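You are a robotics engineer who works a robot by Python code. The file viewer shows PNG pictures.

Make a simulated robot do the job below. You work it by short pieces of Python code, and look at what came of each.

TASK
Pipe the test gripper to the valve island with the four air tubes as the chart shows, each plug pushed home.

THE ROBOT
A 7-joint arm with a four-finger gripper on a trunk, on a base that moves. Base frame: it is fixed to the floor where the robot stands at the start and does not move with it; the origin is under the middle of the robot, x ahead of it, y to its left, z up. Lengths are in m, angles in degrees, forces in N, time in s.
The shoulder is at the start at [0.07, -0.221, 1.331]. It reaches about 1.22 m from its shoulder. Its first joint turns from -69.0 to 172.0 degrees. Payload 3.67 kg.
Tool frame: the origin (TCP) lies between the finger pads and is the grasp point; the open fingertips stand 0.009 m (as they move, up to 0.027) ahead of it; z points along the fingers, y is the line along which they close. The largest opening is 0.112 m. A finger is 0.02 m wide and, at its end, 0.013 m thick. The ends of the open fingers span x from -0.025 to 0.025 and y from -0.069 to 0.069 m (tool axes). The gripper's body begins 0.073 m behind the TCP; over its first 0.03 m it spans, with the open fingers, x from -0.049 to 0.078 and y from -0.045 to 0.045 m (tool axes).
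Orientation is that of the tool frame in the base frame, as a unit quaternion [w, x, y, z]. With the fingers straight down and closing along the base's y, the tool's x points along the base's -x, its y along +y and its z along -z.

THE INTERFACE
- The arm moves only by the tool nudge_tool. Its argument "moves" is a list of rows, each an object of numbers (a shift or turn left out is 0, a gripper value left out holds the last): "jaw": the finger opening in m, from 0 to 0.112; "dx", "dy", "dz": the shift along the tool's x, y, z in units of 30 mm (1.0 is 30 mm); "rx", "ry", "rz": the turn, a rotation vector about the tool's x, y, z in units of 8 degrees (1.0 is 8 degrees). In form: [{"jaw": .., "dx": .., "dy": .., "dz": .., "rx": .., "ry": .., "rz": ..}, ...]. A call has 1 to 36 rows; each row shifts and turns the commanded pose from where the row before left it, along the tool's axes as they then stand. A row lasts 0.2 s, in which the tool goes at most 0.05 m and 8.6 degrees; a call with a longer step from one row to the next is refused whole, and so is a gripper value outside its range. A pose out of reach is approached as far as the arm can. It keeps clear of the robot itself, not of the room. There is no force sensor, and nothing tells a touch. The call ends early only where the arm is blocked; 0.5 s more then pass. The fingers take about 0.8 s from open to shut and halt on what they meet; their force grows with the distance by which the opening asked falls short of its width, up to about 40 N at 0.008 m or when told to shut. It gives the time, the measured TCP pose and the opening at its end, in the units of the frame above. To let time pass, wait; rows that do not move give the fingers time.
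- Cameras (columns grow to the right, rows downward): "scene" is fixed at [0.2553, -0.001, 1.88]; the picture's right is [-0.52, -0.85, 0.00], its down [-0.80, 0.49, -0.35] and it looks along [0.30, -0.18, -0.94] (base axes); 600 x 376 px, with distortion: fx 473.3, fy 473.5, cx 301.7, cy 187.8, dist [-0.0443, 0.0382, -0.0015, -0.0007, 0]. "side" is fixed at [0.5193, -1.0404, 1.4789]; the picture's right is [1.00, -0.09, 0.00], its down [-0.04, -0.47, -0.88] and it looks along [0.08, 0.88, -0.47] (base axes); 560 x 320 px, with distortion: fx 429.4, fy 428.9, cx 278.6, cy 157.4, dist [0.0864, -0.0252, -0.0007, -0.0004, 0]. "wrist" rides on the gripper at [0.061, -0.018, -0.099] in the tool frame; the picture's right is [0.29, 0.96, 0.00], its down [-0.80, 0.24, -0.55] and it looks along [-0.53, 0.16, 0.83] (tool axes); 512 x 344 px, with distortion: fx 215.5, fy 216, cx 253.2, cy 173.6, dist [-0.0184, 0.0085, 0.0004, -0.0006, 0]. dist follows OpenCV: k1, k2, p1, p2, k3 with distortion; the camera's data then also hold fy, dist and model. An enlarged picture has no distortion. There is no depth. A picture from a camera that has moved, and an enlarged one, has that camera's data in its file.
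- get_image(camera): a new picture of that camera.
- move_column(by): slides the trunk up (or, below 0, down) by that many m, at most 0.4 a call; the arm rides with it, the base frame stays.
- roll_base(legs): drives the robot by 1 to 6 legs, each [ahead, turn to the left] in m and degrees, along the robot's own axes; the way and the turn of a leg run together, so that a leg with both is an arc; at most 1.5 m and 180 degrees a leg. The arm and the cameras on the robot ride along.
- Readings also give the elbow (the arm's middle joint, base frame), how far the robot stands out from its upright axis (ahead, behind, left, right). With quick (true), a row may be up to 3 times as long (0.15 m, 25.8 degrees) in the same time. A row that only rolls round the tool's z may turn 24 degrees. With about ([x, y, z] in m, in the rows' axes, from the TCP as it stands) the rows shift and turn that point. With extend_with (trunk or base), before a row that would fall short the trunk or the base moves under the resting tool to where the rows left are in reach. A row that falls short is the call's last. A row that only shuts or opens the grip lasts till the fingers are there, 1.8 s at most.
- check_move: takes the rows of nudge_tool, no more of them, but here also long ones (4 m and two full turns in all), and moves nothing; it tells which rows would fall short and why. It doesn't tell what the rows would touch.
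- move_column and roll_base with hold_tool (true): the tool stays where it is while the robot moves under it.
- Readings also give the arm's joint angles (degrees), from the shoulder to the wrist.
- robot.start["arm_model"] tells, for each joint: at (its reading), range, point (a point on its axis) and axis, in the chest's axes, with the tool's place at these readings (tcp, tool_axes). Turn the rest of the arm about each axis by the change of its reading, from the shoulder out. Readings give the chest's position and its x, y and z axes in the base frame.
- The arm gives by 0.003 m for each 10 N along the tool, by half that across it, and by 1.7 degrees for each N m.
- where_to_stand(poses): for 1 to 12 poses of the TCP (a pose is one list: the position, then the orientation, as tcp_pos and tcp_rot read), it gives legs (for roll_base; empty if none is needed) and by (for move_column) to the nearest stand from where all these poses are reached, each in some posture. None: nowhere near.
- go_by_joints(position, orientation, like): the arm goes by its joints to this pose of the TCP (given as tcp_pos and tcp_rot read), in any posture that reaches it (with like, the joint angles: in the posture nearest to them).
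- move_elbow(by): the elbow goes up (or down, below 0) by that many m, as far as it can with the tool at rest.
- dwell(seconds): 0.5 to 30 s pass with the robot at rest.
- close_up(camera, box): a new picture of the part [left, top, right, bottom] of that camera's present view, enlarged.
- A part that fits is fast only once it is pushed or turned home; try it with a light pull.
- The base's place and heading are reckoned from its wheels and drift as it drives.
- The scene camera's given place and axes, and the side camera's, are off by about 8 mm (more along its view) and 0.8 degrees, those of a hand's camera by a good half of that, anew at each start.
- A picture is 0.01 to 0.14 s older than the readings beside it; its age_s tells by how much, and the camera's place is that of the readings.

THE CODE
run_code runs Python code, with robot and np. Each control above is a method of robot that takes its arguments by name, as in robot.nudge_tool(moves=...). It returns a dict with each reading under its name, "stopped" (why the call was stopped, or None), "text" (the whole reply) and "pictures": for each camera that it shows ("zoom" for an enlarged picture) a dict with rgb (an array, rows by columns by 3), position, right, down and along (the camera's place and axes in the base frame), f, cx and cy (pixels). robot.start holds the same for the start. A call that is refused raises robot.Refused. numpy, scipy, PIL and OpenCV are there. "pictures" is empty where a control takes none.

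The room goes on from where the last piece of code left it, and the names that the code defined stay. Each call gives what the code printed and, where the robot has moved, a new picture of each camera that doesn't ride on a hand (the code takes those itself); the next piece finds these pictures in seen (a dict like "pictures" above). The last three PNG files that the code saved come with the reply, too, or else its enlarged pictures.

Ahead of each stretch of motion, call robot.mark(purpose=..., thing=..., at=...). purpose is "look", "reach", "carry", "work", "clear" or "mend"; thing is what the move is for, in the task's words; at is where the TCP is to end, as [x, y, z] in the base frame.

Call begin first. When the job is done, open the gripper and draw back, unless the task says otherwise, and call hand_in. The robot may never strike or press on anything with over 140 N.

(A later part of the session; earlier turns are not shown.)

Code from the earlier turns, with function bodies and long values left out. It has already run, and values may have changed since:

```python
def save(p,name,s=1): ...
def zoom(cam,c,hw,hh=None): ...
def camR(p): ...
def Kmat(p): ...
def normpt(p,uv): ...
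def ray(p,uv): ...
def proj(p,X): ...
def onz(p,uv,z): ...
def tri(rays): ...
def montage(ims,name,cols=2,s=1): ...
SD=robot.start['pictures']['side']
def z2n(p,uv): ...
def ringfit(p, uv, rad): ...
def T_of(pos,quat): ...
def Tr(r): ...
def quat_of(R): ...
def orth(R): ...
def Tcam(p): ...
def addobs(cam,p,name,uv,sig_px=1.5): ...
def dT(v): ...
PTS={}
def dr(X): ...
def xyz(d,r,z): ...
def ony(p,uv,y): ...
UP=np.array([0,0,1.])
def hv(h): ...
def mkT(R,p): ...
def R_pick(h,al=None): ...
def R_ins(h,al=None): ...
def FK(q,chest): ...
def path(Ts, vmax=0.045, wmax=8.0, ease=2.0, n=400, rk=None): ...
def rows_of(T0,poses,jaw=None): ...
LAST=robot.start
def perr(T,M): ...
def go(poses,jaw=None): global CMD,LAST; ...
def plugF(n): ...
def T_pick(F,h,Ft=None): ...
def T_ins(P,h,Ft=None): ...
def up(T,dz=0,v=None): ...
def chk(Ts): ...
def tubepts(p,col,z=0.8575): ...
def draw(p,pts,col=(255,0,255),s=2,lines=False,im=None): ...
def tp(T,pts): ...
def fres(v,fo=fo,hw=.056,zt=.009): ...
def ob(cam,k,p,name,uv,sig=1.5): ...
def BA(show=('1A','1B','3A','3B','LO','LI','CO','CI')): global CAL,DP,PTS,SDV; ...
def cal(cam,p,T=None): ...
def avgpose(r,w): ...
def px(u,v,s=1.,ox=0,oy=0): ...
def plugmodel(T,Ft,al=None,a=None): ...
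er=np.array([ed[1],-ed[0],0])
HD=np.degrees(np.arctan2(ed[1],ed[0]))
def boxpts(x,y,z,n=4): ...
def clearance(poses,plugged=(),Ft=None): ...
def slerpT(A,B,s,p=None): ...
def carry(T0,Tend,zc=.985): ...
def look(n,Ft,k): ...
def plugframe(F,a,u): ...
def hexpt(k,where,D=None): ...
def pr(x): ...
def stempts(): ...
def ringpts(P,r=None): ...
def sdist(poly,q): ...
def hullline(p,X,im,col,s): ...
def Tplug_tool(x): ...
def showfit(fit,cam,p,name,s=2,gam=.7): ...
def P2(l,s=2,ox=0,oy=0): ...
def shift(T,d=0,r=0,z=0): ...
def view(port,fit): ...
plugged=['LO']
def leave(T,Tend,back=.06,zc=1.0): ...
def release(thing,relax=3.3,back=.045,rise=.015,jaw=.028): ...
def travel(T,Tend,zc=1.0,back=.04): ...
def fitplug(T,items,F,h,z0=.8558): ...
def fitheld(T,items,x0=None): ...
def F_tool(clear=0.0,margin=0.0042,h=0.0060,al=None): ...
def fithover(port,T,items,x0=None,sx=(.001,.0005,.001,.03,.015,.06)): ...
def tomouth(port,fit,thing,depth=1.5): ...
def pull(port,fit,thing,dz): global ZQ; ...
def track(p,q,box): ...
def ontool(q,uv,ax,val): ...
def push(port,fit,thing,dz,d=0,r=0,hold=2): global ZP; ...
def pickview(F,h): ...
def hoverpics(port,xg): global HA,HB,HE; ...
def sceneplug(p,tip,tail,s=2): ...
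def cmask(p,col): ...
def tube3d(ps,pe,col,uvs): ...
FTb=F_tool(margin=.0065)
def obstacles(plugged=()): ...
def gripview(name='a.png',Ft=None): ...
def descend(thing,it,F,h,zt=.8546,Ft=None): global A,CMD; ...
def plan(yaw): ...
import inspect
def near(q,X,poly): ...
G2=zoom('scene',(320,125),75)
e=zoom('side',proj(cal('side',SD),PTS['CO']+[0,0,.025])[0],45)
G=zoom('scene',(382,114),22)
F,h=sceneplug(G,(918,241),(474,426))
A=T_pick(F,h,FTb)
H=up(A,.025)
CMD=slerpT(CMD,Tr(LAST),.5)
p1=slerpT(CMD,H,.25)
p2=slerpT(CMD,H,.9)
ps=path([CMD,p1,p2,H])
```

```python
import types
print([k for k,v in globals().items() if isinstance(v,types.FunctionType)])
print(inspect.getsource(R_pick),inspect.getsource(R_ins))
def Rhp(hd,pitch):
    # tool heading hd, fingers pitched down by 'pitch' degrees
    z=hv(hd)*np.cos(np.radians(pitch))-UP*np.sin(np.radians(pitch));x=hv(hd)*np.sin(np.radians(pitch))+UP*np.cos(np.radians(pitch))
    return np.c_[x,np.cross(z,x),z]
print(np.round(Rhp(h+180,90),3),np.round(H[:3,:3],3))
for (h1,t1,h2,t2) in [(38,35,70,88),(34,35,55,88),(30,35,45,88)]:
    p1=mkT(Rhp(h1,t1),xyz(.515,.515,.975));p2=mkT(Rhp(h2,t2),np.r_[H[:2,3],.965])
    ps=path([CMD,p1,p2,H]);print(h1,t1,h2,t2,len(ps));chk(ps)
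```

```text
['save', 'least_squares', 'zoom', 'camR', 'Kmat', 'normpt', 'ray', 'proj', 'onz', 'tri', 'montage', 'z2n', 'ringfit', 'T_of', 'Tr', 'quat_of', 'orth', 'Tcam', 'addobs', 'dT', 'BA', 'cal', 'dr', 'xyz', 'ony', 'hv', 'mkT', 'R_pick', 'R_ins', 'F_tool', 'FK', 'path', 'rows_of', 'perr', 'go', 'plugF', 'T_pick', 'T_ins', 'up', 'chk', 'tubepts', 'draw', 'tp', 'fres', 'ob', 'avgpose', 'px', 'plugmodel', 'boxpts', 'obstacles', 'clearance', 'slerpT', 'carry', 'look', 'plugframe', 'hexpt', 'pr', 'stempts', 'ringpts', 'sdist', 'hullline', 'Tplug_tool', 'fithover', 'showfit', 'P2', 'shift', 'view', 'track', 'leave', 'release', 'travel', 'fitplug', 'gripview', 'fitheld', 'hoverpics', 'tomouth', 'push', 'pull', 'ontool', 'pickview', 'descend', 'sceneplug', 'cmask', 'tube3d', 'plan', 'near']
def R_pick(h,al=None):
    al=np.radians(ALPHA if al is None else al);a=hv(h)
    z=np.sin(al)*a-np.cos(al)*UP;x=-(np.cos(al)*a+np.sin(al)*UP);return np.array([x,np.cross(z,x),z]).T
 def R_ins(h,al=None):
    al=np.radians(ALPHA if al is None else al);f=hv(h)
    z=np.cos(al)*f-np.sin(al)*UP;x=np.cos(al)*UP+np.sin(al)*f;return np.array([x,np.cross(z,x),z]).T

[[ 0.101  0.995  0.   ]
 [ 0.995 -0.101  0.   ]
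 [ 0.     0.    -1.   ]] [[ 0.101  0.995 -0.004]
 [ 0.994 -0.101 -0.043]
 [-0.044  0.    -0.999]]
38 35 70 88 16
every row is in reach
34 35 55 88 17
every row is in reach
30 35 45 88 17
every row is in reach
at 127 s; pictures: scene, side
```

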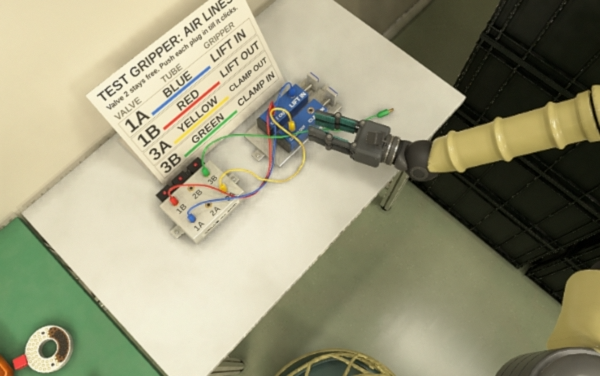

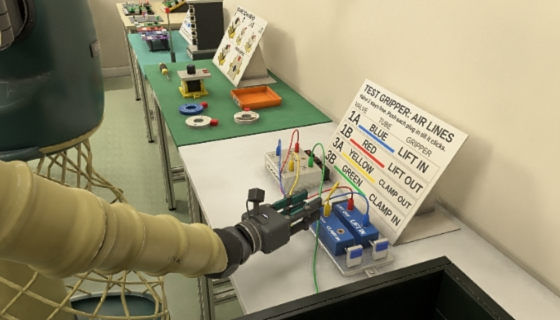

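```python
p1=mkT(Rhp(38,35),xyz(.515,.515,.975));p2=mkT(Rhp(70,88),np.r_[H[:2,3],.965])
ps=path([CMD,p1,p2,H]);clearance(ps,plugged)
assert 'every row' in chk(ps+[A])['text']
robot.mark(purpose='reach',thing='green tube, free plug',at=H[:3,3].tolist())
r=go(ps,.028)
a=pickview(F,h);save(a,'c.png',2)
```

```text
table [60, 71, 80, 81, 82, 83, 83, 84, 84, 83, 81, 76, 67, 52, 33, 25]
  cyl [32, 36, 43, 50, 56, 63, 70, 74, 75, 77, 79, 83, 86, 90, 89, 87]
every row is in reach
t 131.3 rows 16 stopped None tcp [0.6489, -0.4608, 0.9037] open 0.0282 err mm [-0.9  0.3  1.3] deg [ 0.24  0.18 -0.18] 
  q [125.5, 26.3, -5.6, 106.6, -40.9, -19.1, 110.2] elbow [0.4707, -0.4542, 1.5742] chest [-0.0002, 0.0005, 1.33]
at 131 s; pictures: scene, side, b.png, a.png, c.png
```

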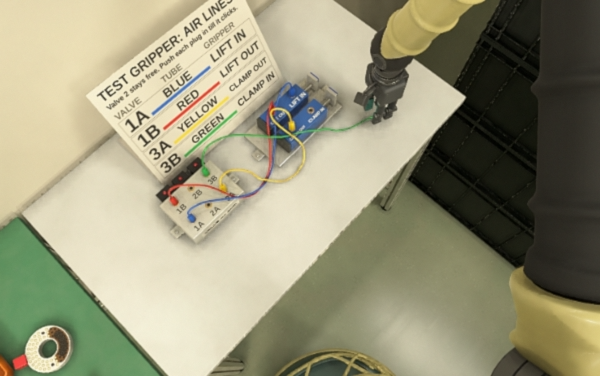

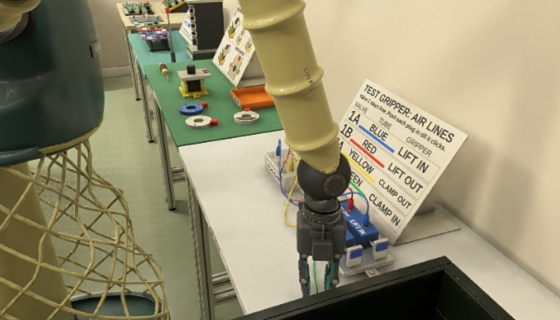

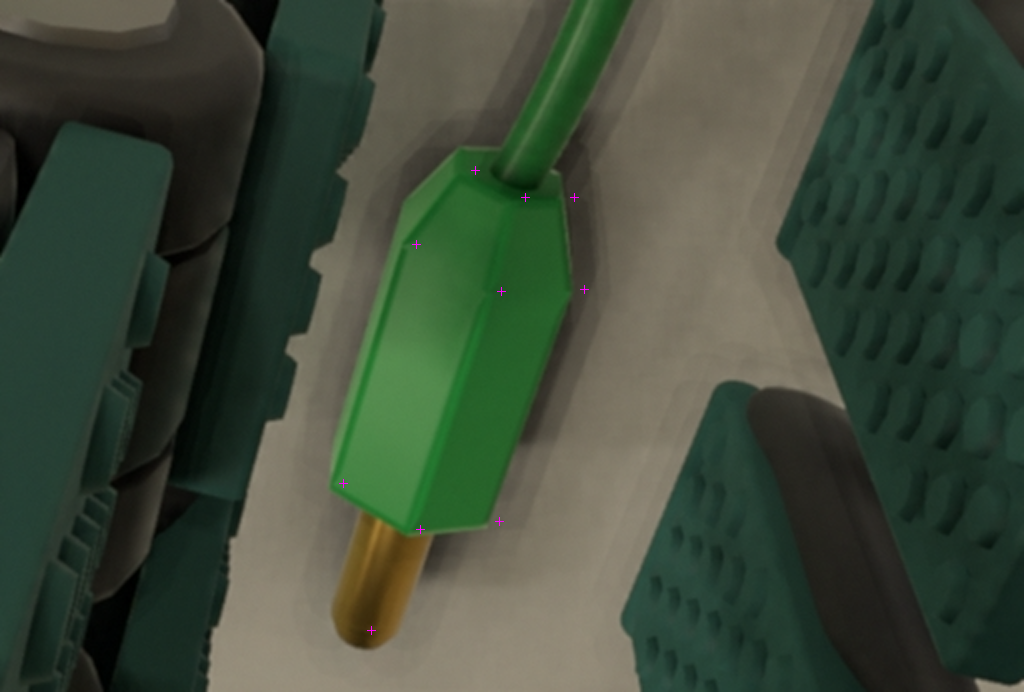

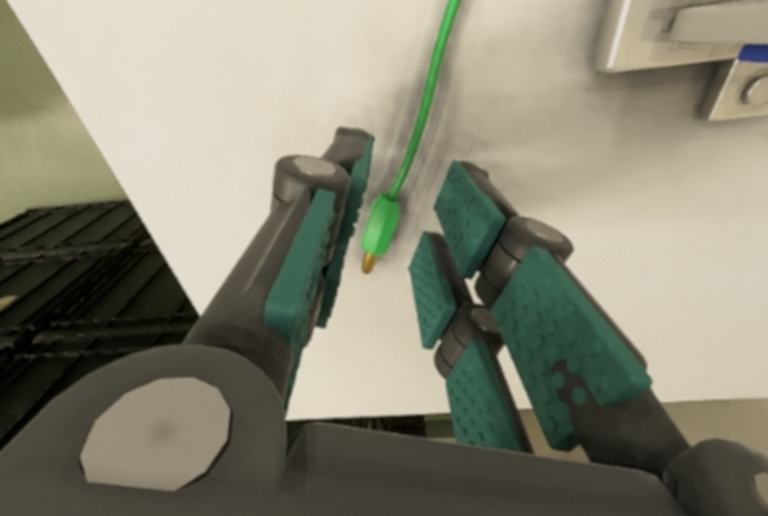

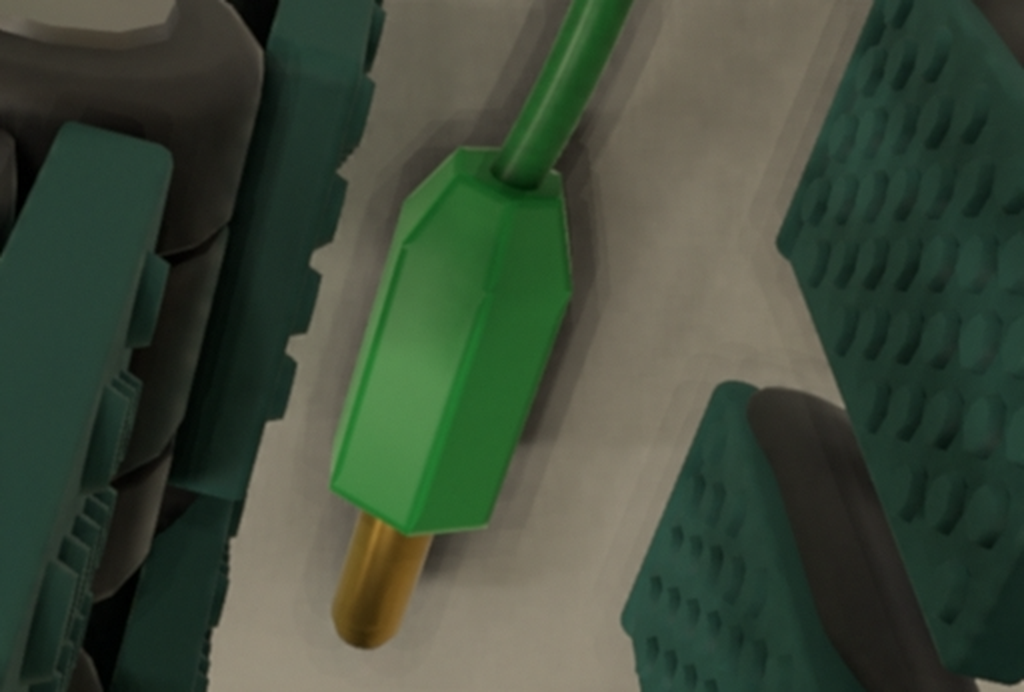

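```python
pts={(-1,'f'):(333,486),(0,'f'):(411,534),(1,'f'):(488,525),(-1,'s'):(405,247),(0,'s'):(487,296),(1,'s'):(571,294),(-1,'t'):(461,175),(0,'t'):(511,201),(1,'t'):(561,199)}
it=[('wrist',a,k,P2(uv)) for k,uv in pts.items()]
F,h=descend('green tube, free plug',it,F,h,Ft=FTb)
g=gripview(Ft=FTb)
```

```text
plug shift [ 0.5832 -0.6153  0.0197] [ 0.5334 -0.0359  0.4096] res [-0.1  0.3 -0.5 -0.5  0.5 -0.  -0.8  0.5  0.1 -0.4  0.2 -0.5  0.3 -0.2  0.2 -0.  -0.1  0.8  0.  -0.   0.   0.  -0.   0. ]
t 132.6 rows 5 stopped None tcp [0.6504, -0.462, 0.8788] open 0.0282 err mm [ 1.5 -0.4  2.3] deg [ 0.47 -0.06 -0.1 ] 
  q [122.6, 26.2, -5.2, 105.2, -40.6, -17.4, 109.5] elbow [0.4811, -0.4534, 1.5478] chest [-0.0013, -0.001, 1.33]
at 133 s; pictures: scene, side, a.png
```

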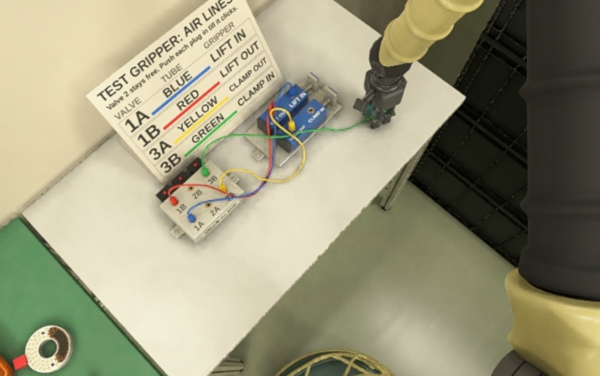

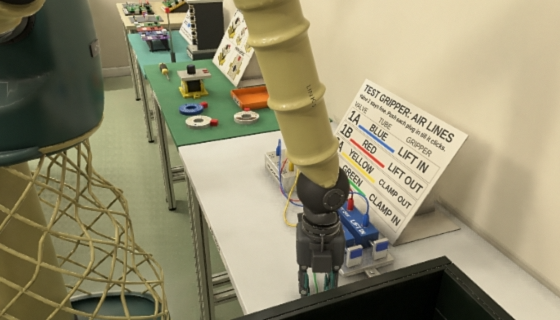

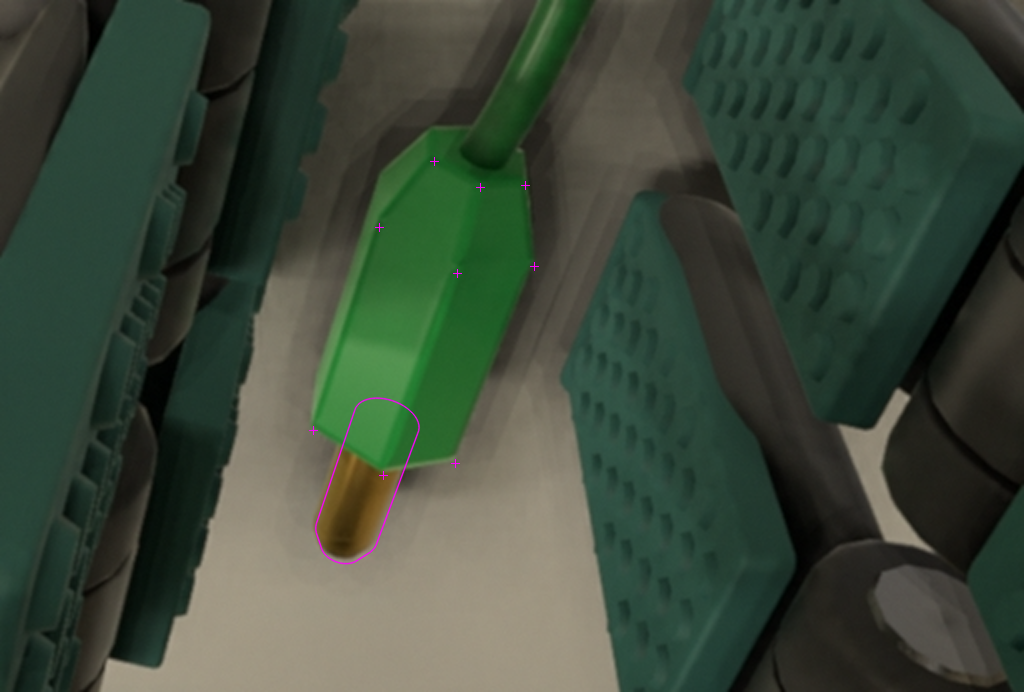

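```python
A2=shift(CMD,0,0,-1.0)
robot.mark(purpose='reach',thing='green tube, free plug',at=A2[:3,3].tolist())
r=go([A2,A2],[None,0.0])
g=gripview(Ft=FTb);save(g,'b.png',2)
```

```text
t 133.7 rows 2 stopped None tcp [0.6472, -0.4604, 0.8774] open 0.0149 err mm [-1.7  1.2  1.9] deg [ 0.23  0.03 -0.02] 
  q [122.6, 26.1, -5.4, 105.4, -40.6, -17.2, 109.5] elbow [0.4831, -0.4521, 1.5483] chest [-0.0014, -0.0007, 1.3297]
at 134 s; pictures: scene, side, a.png, b.png
```

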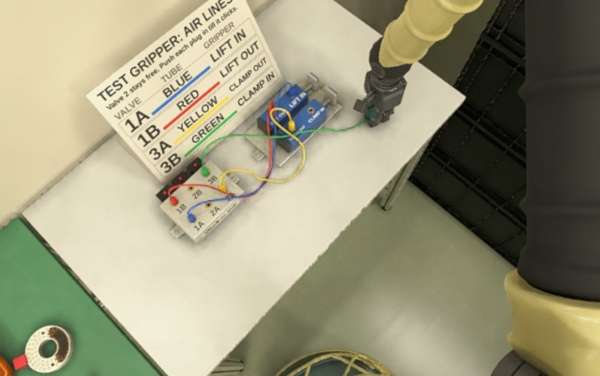

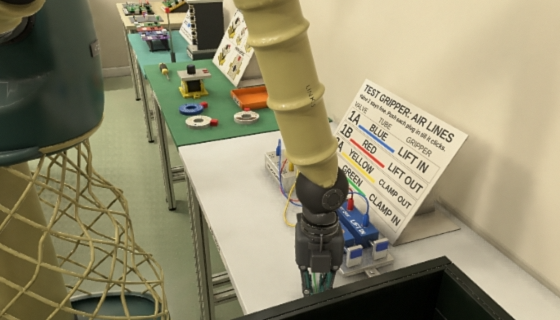

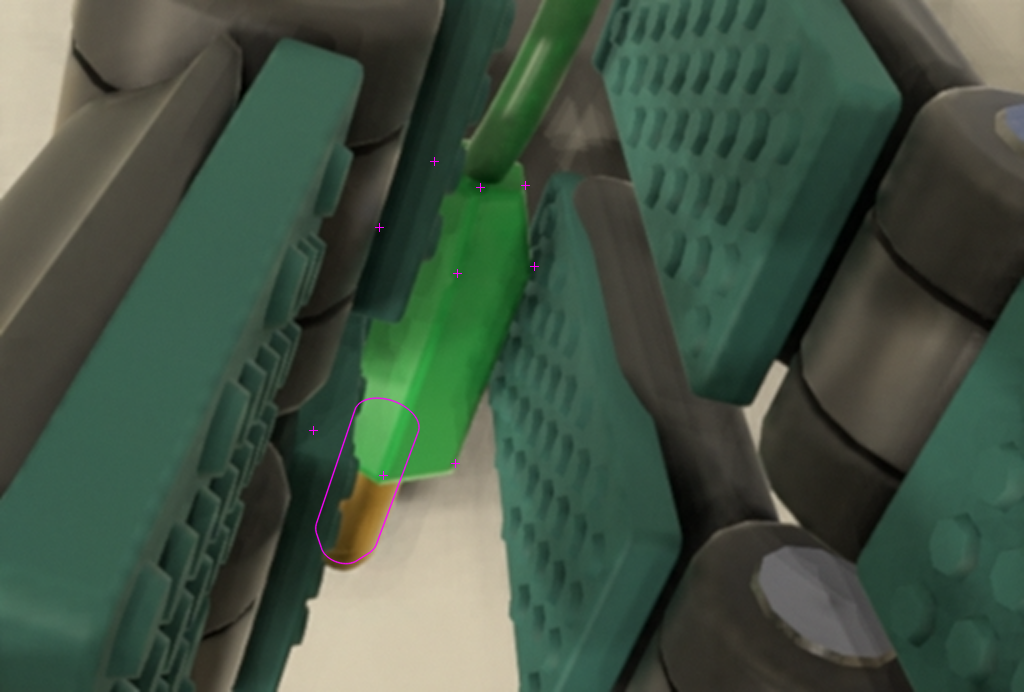

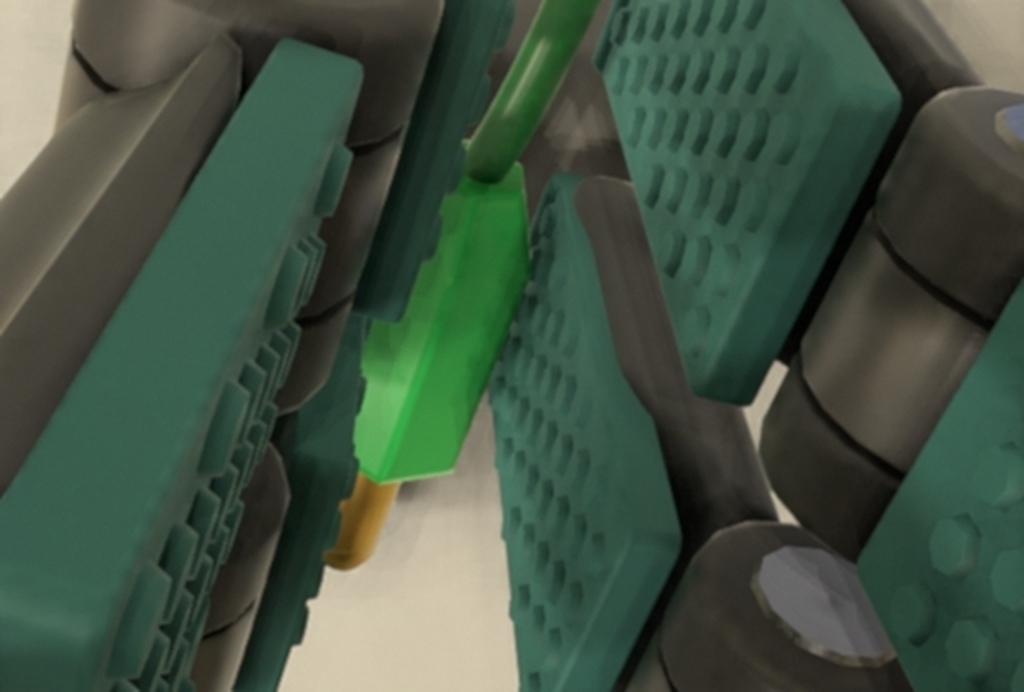

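```python
it=[('wrist',g,k,P2(uv)) for k,uv in {(0,'f'):(382,483),(1,'f'):(454,471),(1,'s'):(529,276),(0,'t'):(476,198),(1,'t'):(523,196)}.items()]+[('wrist',g,'stem',P2([(397,487),(383,520),(369,552),(350,569)]))]
xg=fitheld(Tr(LAST),it,np.r_[FTb,0,0,0]);FT=xg[:3].copy()
print(obstacles(plugged).keys())
for hh in (20,15,10):
    B=T_ins(PTS['CI'],HD+hh,FT);H=up(B,.0164+.009)
    p1=mkT(Rhp(76,86),np.r_[CMD[:2,3],.95]);p2=mkT(Rhp(HD+hh+4,35),xyz(.545,.625,.995));p3=up(H,.03,er*.04)
    ps=path([CMD,p1,p2,p3,H]);print(hh,len(ps));chk(ps+[up(B,-.012)])
clearance(ps,plugged,FT)
print(np.round([dr(tp(T,FT)[0]) for T in ps],3))
```

```text
F tool [-32.6526  -0.075   23.3118] +- [0.96 0.27 1.25] pitch,yaw,roll [ 0.0608 -0.2327 -1.1417] shifts [0. 0. 0. 0. 0. 0.] res [-0.3  0.2 -0.6 -0.2  0.5 -0.   0.4  0.2 -0.5 -0.2  0.4 -0.2 -0.9  0.3 -0.3 -0.2  0.   0.  -0.2 -0.   0.   0.   0.   0.   0.   0. ]
dict_keys(['table', 'island', 'cyl', 'base', 'rod', 'crate', 'LO', '3B', '3A', '1B', '1A', 'LI', 'CO'])
20 16
every row is in reach
15 16
every row is in reach
10 17
every row is in reach
  table [9, 34, 54, 65, 72, 76, 79, 81, 83, 85, 87, 88, 89, 87, 80, 66, 59]
  cyl [85, 91, 89, 90, 91, 90, 91, 93, 95, 92, 84, 76, 68, 52, 31, 16, 9]
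  rod [61, 63, 61, 60, 63, 67, 70, 72, 72, 68, 60, 52, 37, 28, 26, 31, 29]
  CO [121, 138, 160, 163, 158, 154, 152, 151, 150, 149, 147, 139, 123, 104, 75, 44, 35]
[[0.483 0.654 0.864]
 [0.483 0.652 0.887]
 [0.486 0.649 0.907]
 [0.49  0.646 0.919]
 [0.496 0.643 0.927]
 [0.502 0.64  0.933]
 [0.51  0.637 0.937]
 [0.518 0.633 0.94 ]
 [0.526 0.628 0.943]
 [0.536 0.622 0.946]
 [0.547 0.615 0.949]
 [0.559 0.605 0.952]
 [0.573 0.591 0.953]
 [0.587 0.572 0.952]
 [0.601 0.544 0.945]
 [0.607 0.517 0.931]
 [0.608 0.508 0.925]]
at 134 s; pictures: scene, side
```

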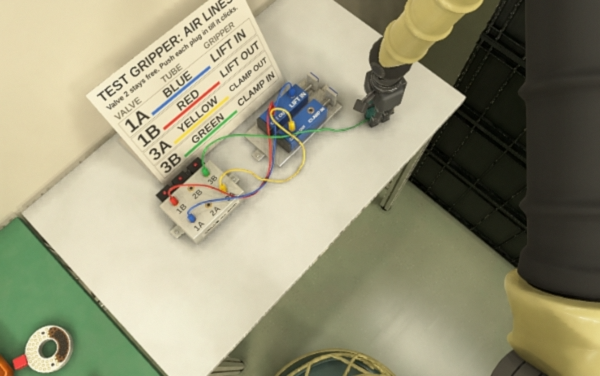

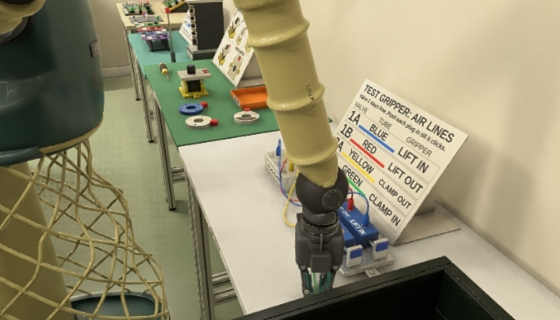

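```python
for hh in (40,35,30,25):
    B=T_ins(PTS['CI'],HD+hh,FT);H=up(B,.0164+.009)
    p1=mkT(Rhp(78,86),np.r_[CMD[:2,3],.95]);p2=mkT(Rhp(HD+hh+2,35),xyz(.55,.63,.995));p3=up(H,.03,er*.04)
    ps=path([CMD,p1,p2,p3,H]);print(hh,len(ps));chk(ps+[up(B,-.012)])
```

```text
40 15
every row is in reach
35 15
every row is in reach
30 15
every row is in reach
25 16
every row is in reach
at 134 s; pictures: scene, side
```

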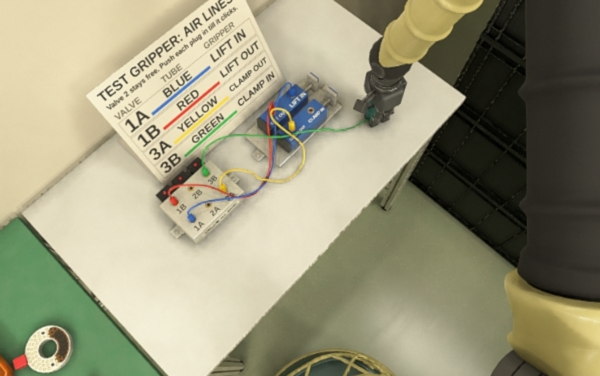

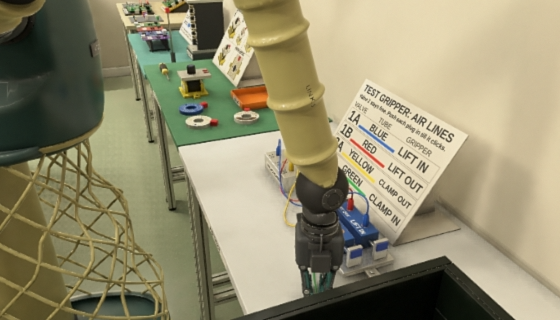

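```python
B=T_ins(PTS['CI'],HD+25,FT);H=up(B,.0164+.009)
V=shift(up(T_ins(PTS['CI'],HD+30,FT),.0254),-12,55,25)
p1=mkT(Rhp(78,86),np.r_[CMD[:2,3],.95]);p2=mkT(Rhp(HD+32,35),xyz(.535,.625,.99))
ps=path([CMD,p1,p2,V]);clearance(ps,plugged,FT)
assert 'every row' in chk(ps+[H,up(B,-.012)])['text']
robot.mark(purpose='carry',thing='green plug to CLAMP IN',at=V[:3,3].tolist())
r=go(ps)
G2=zoom('scene',(315,122),65);save(G2,'a.png',2)
e=zoom('side',proj(cal('side',SD),PTS['CI']+[0,0,.03])[0],60);save(e,'b.png',2)
w=robot.get_image(camera='wrist')['pictures']['wrist'];save(w,'c.png',2)
```

```text
table [9, 37, 57, 67, 73, 76, 77, 78, 79, 80, 81, 82, 83, 84, 84]
  rod [61, 64, 61, 61, 65, 69, 73, 74, 70, 61, 49, 34, 24, 24, 25]
every row is in reach
t 137.4 rows 15 stopped None tcp [0.7136, -0.3916, 0.9816] open 0.0149 err mm [ 0.3 -0.2 -1.8] deg [ 0.04 -0.28  0.11] 
  q [79.8, 76.0, 60.8, 102.6, 52.6, -37.5, 19.0] elbow [0.2219, -0.7219, 1.288] chest [0.0006, -0.0005, 1.3331]
at 137 s; pictures: scene, side, a.png, b.png, c.png
```

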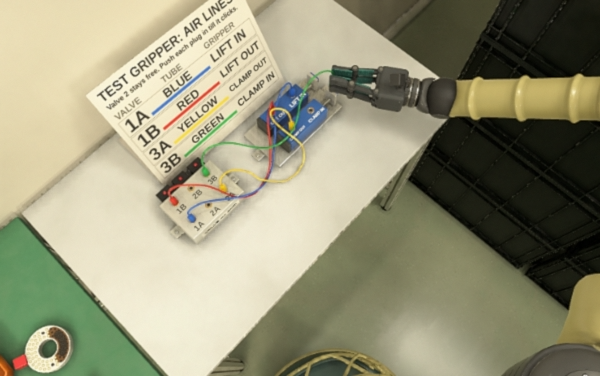

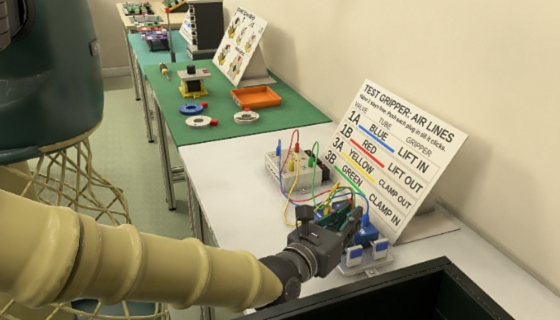

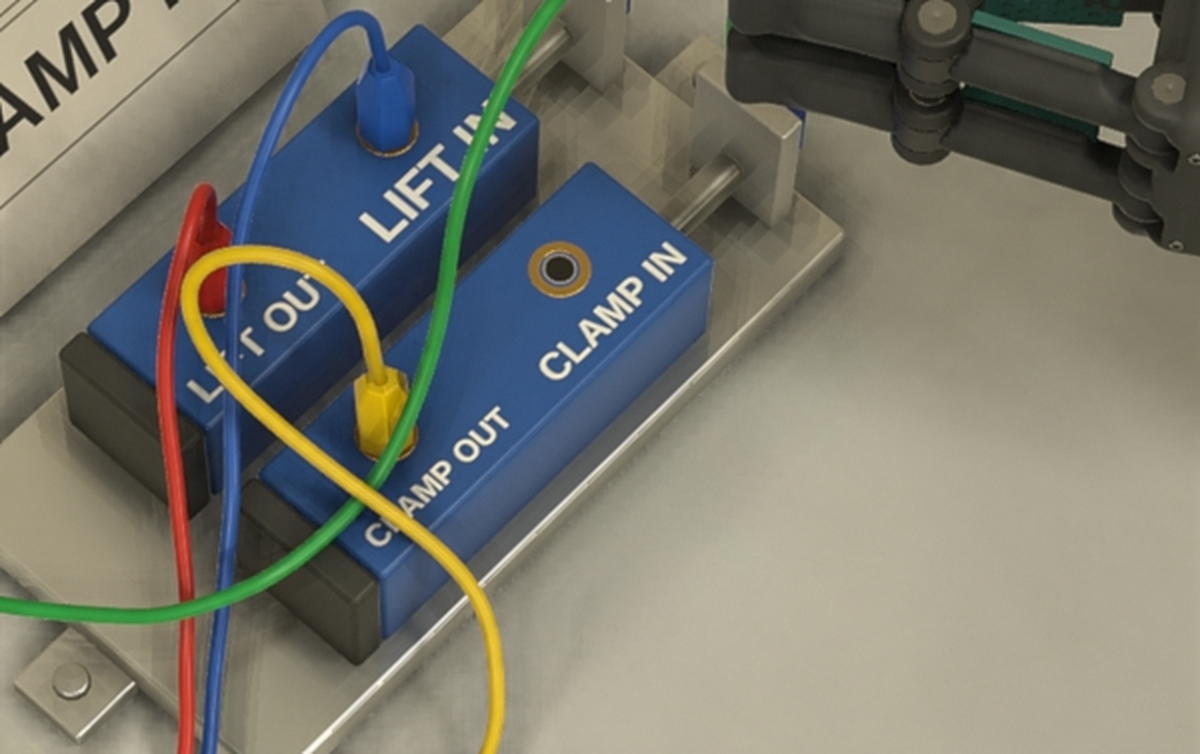

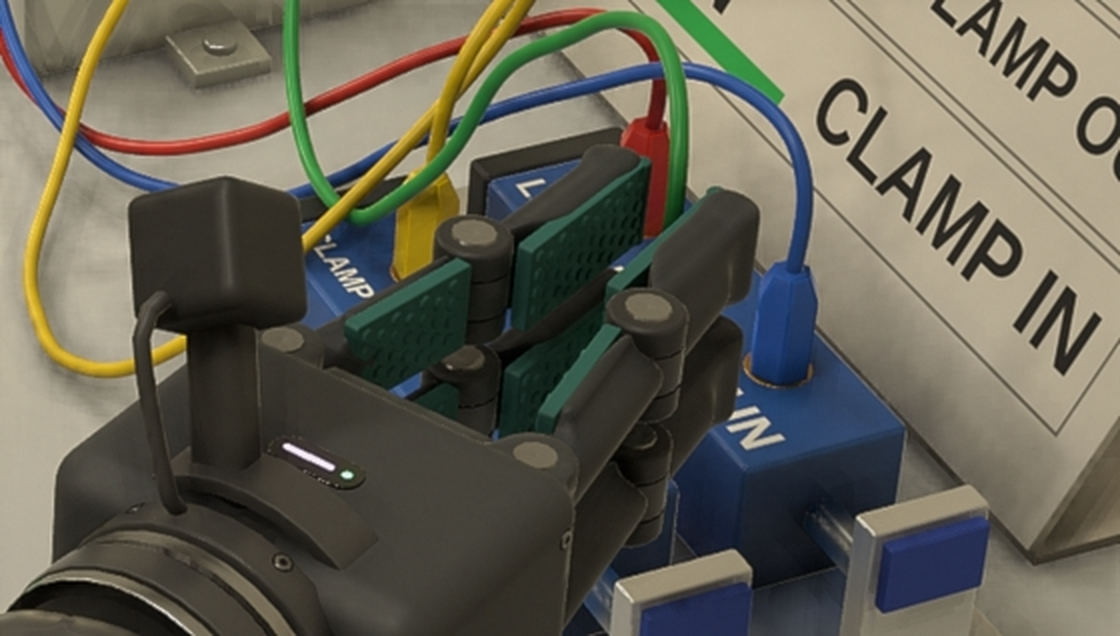

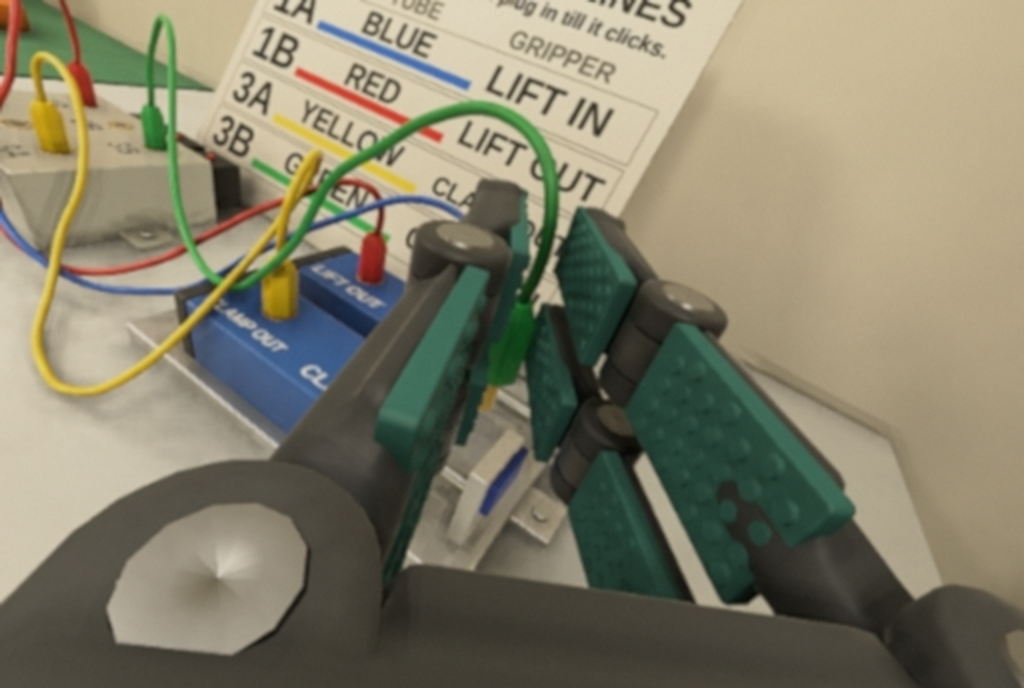

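```python
B=T_ins(PTS['CI'],HD+16,FT);H=up(B,.0164+.009)
M=slerpT(CMD,H,.7);M[:3,3]=shift(H,-2,12,16)[:3,3]
ps=path([CMD,M,H],vmax=.03);clearance(ps,plugged,FT)
assert 'every row' in chk(ps+[up(B,-.012)])['text']
robot.mark(purpose='carry',thing='green plug to CLAMP IN',at=H[:3,3].tolist())
r=go(ps)
hoverpics('CI',xg)
G2=zoom('scene',(305,112),60);save(G2,'c.png',2)
```

```text
cyl [39, 30, 22, 13, 9]
  rod [24, 26, 36, 29, 26]
  CO [90, 74, 53, 39, 35]
every row is in reach
t 139.4 rows 5 stopped None tcp [0.7064, -0.3328, 0.9588] open 0.0149 err mm [ 0.2 -1.7  0.4] deg [ 0.26 -0.15  0.08] 
  q [69.3, 73.3, 68.1, 111.7, 92.2, -36.0, -21.5] elbow [0.2359, -0.7085, 1.2574] chest [0.0008, -0.0007, 1.3331]
by readings, tip-port [-0.0565  1.3875  9.5494]
at 139 s; pictures: scene, side, a.png, b.png, c.png
```

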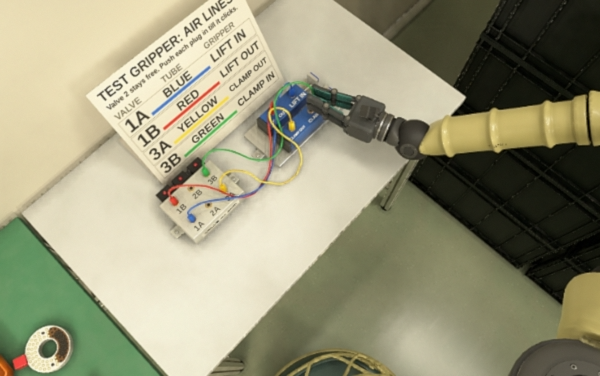

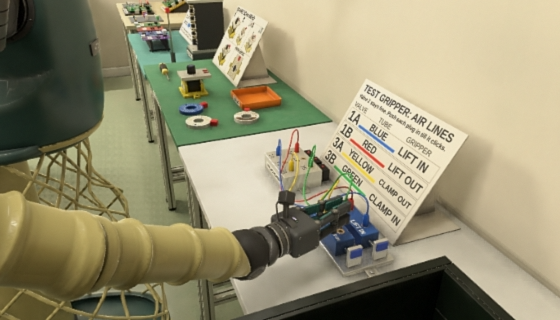

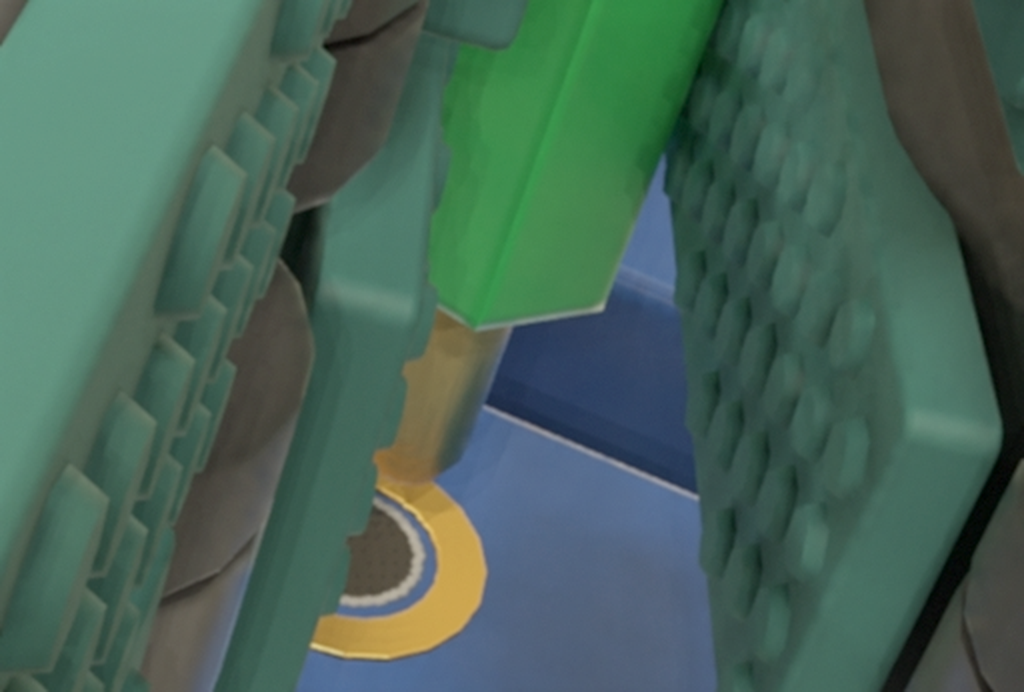

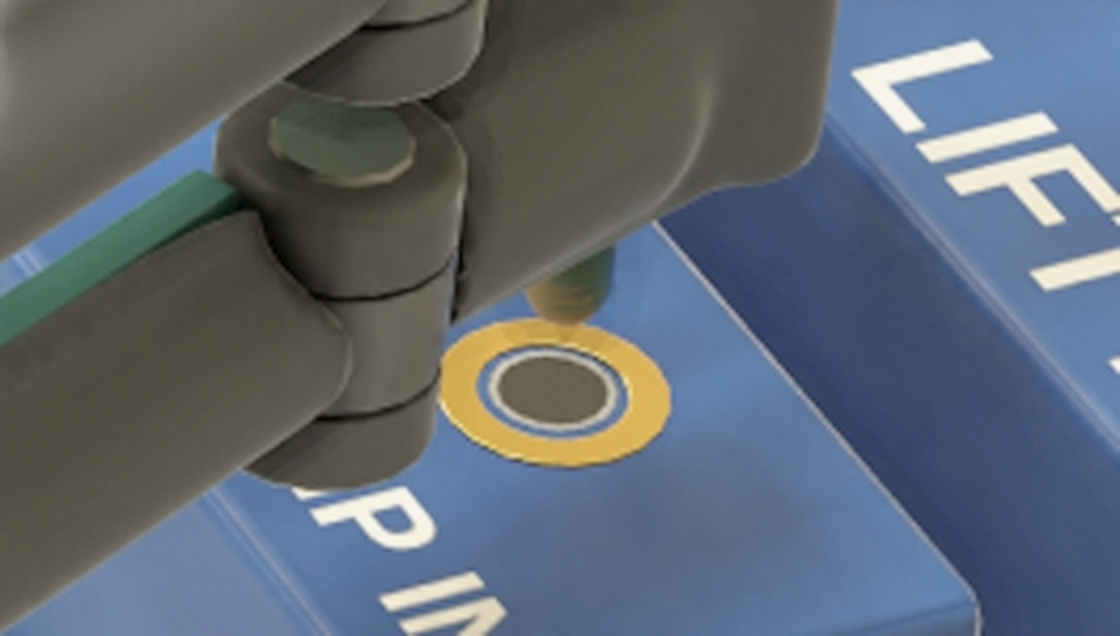

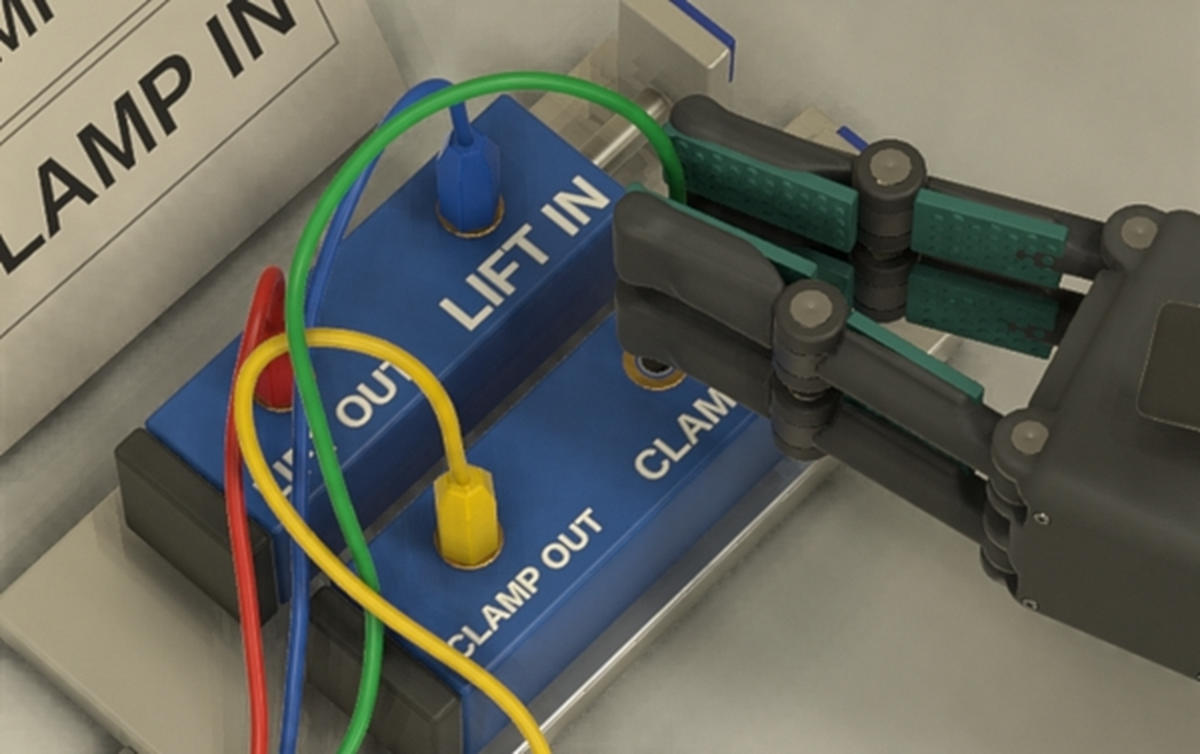

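```python
items=[('wrist',HA,'ring',P2([(438,484),(465,513),(483,550),(486,580),(470,618),(432,648),(385,659),(340,657),(310,648)])),
('wrist',HA,'stem',P2([(511,328),(490,386),(461,456),(438,477),(410,484)])),
('wrist',HA,(0,'f'),P2([(476,329)])),('wrist',HA,(1,'f'),P2([(604,309)])),
('side',HE,'centre',P2([(553,391)])),('side',HE,'stem',P2([(613,255),(610,290),(595,312),(568,324),(545,317),(529,298)]))]
fit=fithover('CI',Tr(LAST),items,xg)
showfit(fit,'wrist',HA,'a.png');showfit(fit,'side',HE,'b.png')
```

```text
F tool [-32.2583   0.0913  22.8924] pitch,yaw,roll [-0.5225 -0.0008  0.5278] port shift [-0.1159  0.6164  1.6587] side shift [-0.611   0.4468 -1.0166]
tip-port (d,r,z) mm [-0.42  1.15  8.3 ] +- [0.17 0.12 0.19] axis [-0.005  -0.0011 -1.    ] res [ 1.1  0.4  0.1 -0.1 -0.7 -0.   0.3  1.   0.8  0.2  0.4 -0.7  0.6 -0.7  0.3  0.1 -0.1  0.1 -0.4  0.4 -0.5 -0.1  0.6  0.2 -0.3  0.5  0.4  0.3 -0.4
 -0.3  0.3  0.5  0.  -0.4  1.1 -0.3 -0.4 -0.7  0.   0.   0. ]
at 139 s; pictures: a.png, b.png
```

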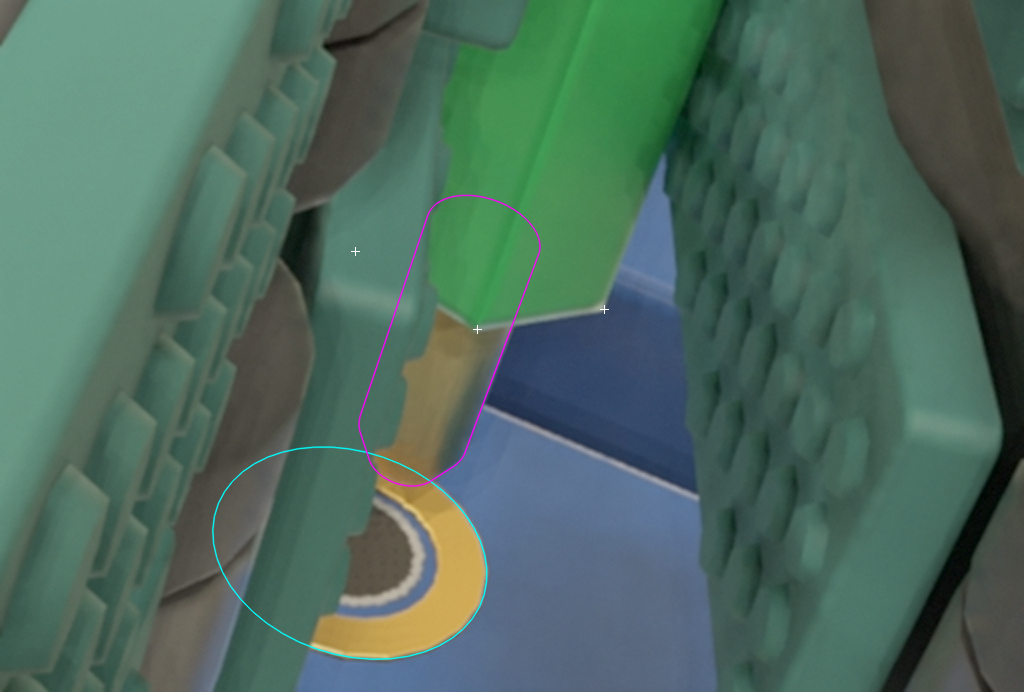

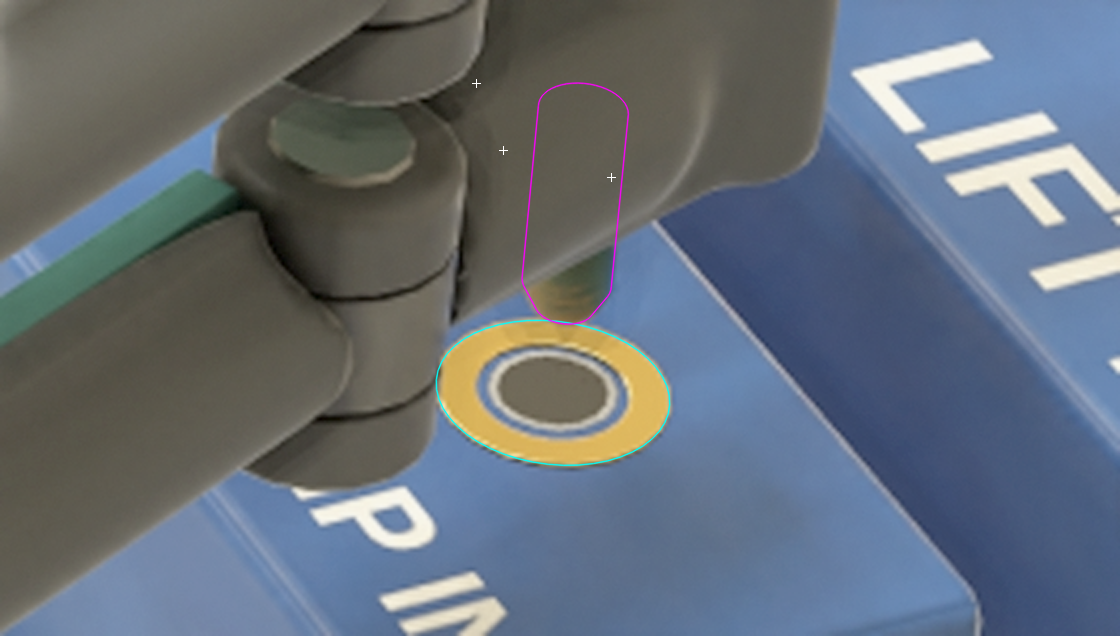

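```python
fit['v'][0]=-0.1
a,e=tomouth('CI',fit,'green plug into CLAMP IN')
```

```text
t 140.3 rows 3 stopped None tcp [0.7075, -0.3303, 0.9479] open 0.0149 err mm [ 1.6 -0.3 -0.7] deg [ 0.18 -0.17  0.36] 
  q [68.8, 72.4, 67.7, 110.9, 91.9, -37.0, -21.4] elbow [0.2384, -0.7074, 1.2511] chest [0.0009, -0.0008, 1.3331]
moved [  1.7501  -2.0969 -10.9   ]
at 140 s; pictures: scene, side, a.png, b.png
```

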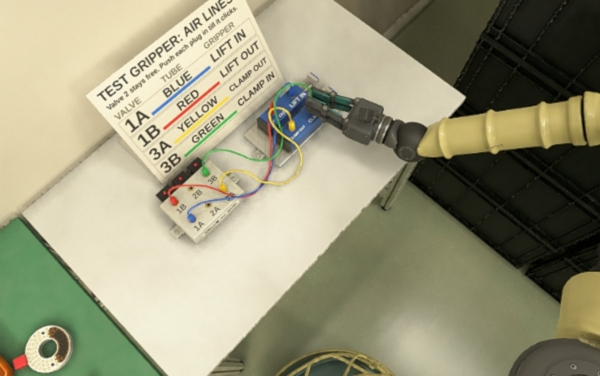

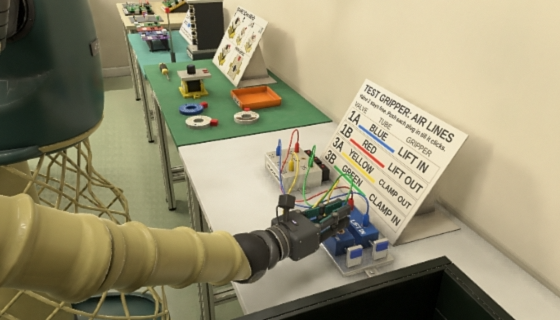

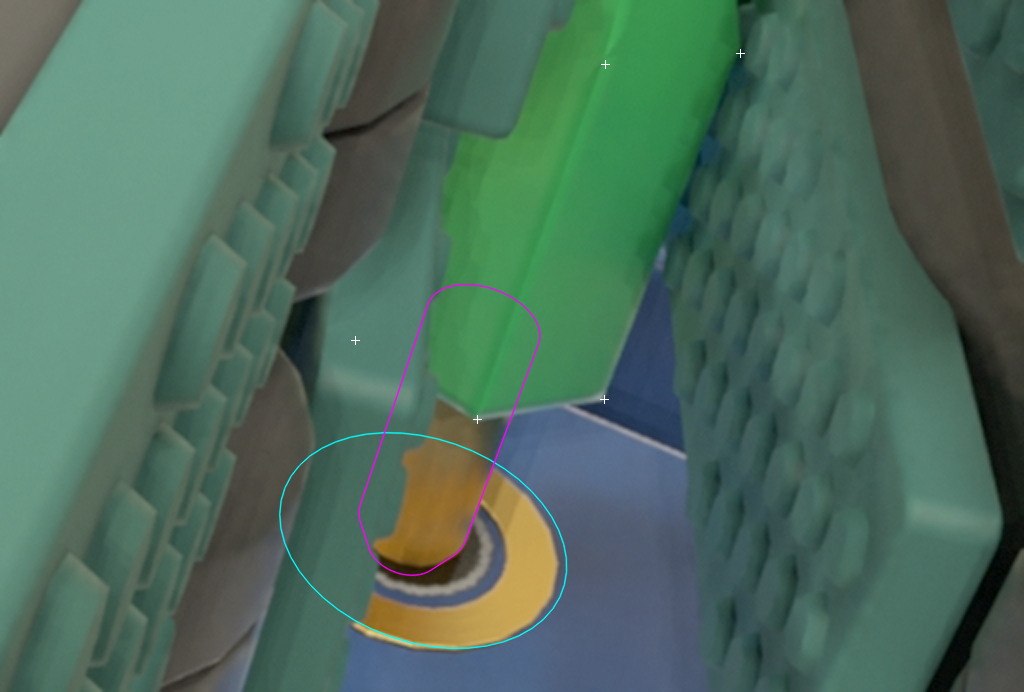

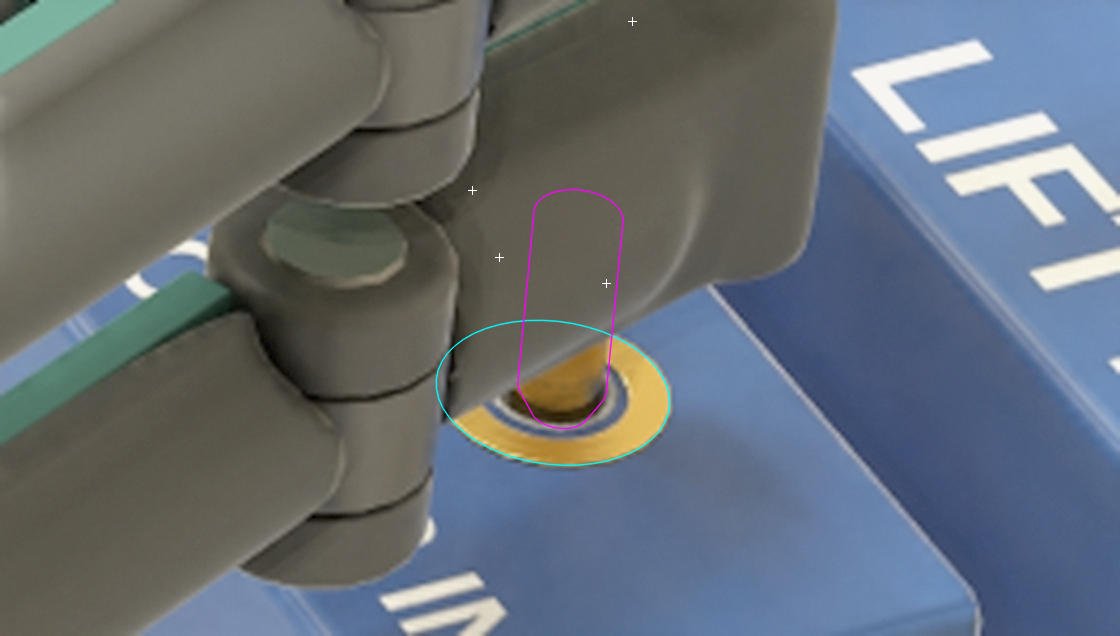

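```python
push('CI',fit,'green plug into CLAMP IN',25.8,d=-0.4,r=0.2,hold=1)
```

```text
t 142.0 rows 8 stopped None tcp [0.7049, -0.3306, 0.9322] open 0.0149 err mm [-0.7 -0.3  9.4] deg [ 0.66 -1.55  0.09] 
  q [67.5, 71.0, 67.0, 108.8, 90.2, -40.1, -20.4] elbow [0.247, -0.6999, 1.2438] chest [-0.0013, -0.0, 1.3337]
moved [ -2.5812  -0.4328 -15.7   ]
face - port mm [-0.3369 -1.3602 -1.3607]
at 142 s; pictures: scene, side, a.png, b.png
```

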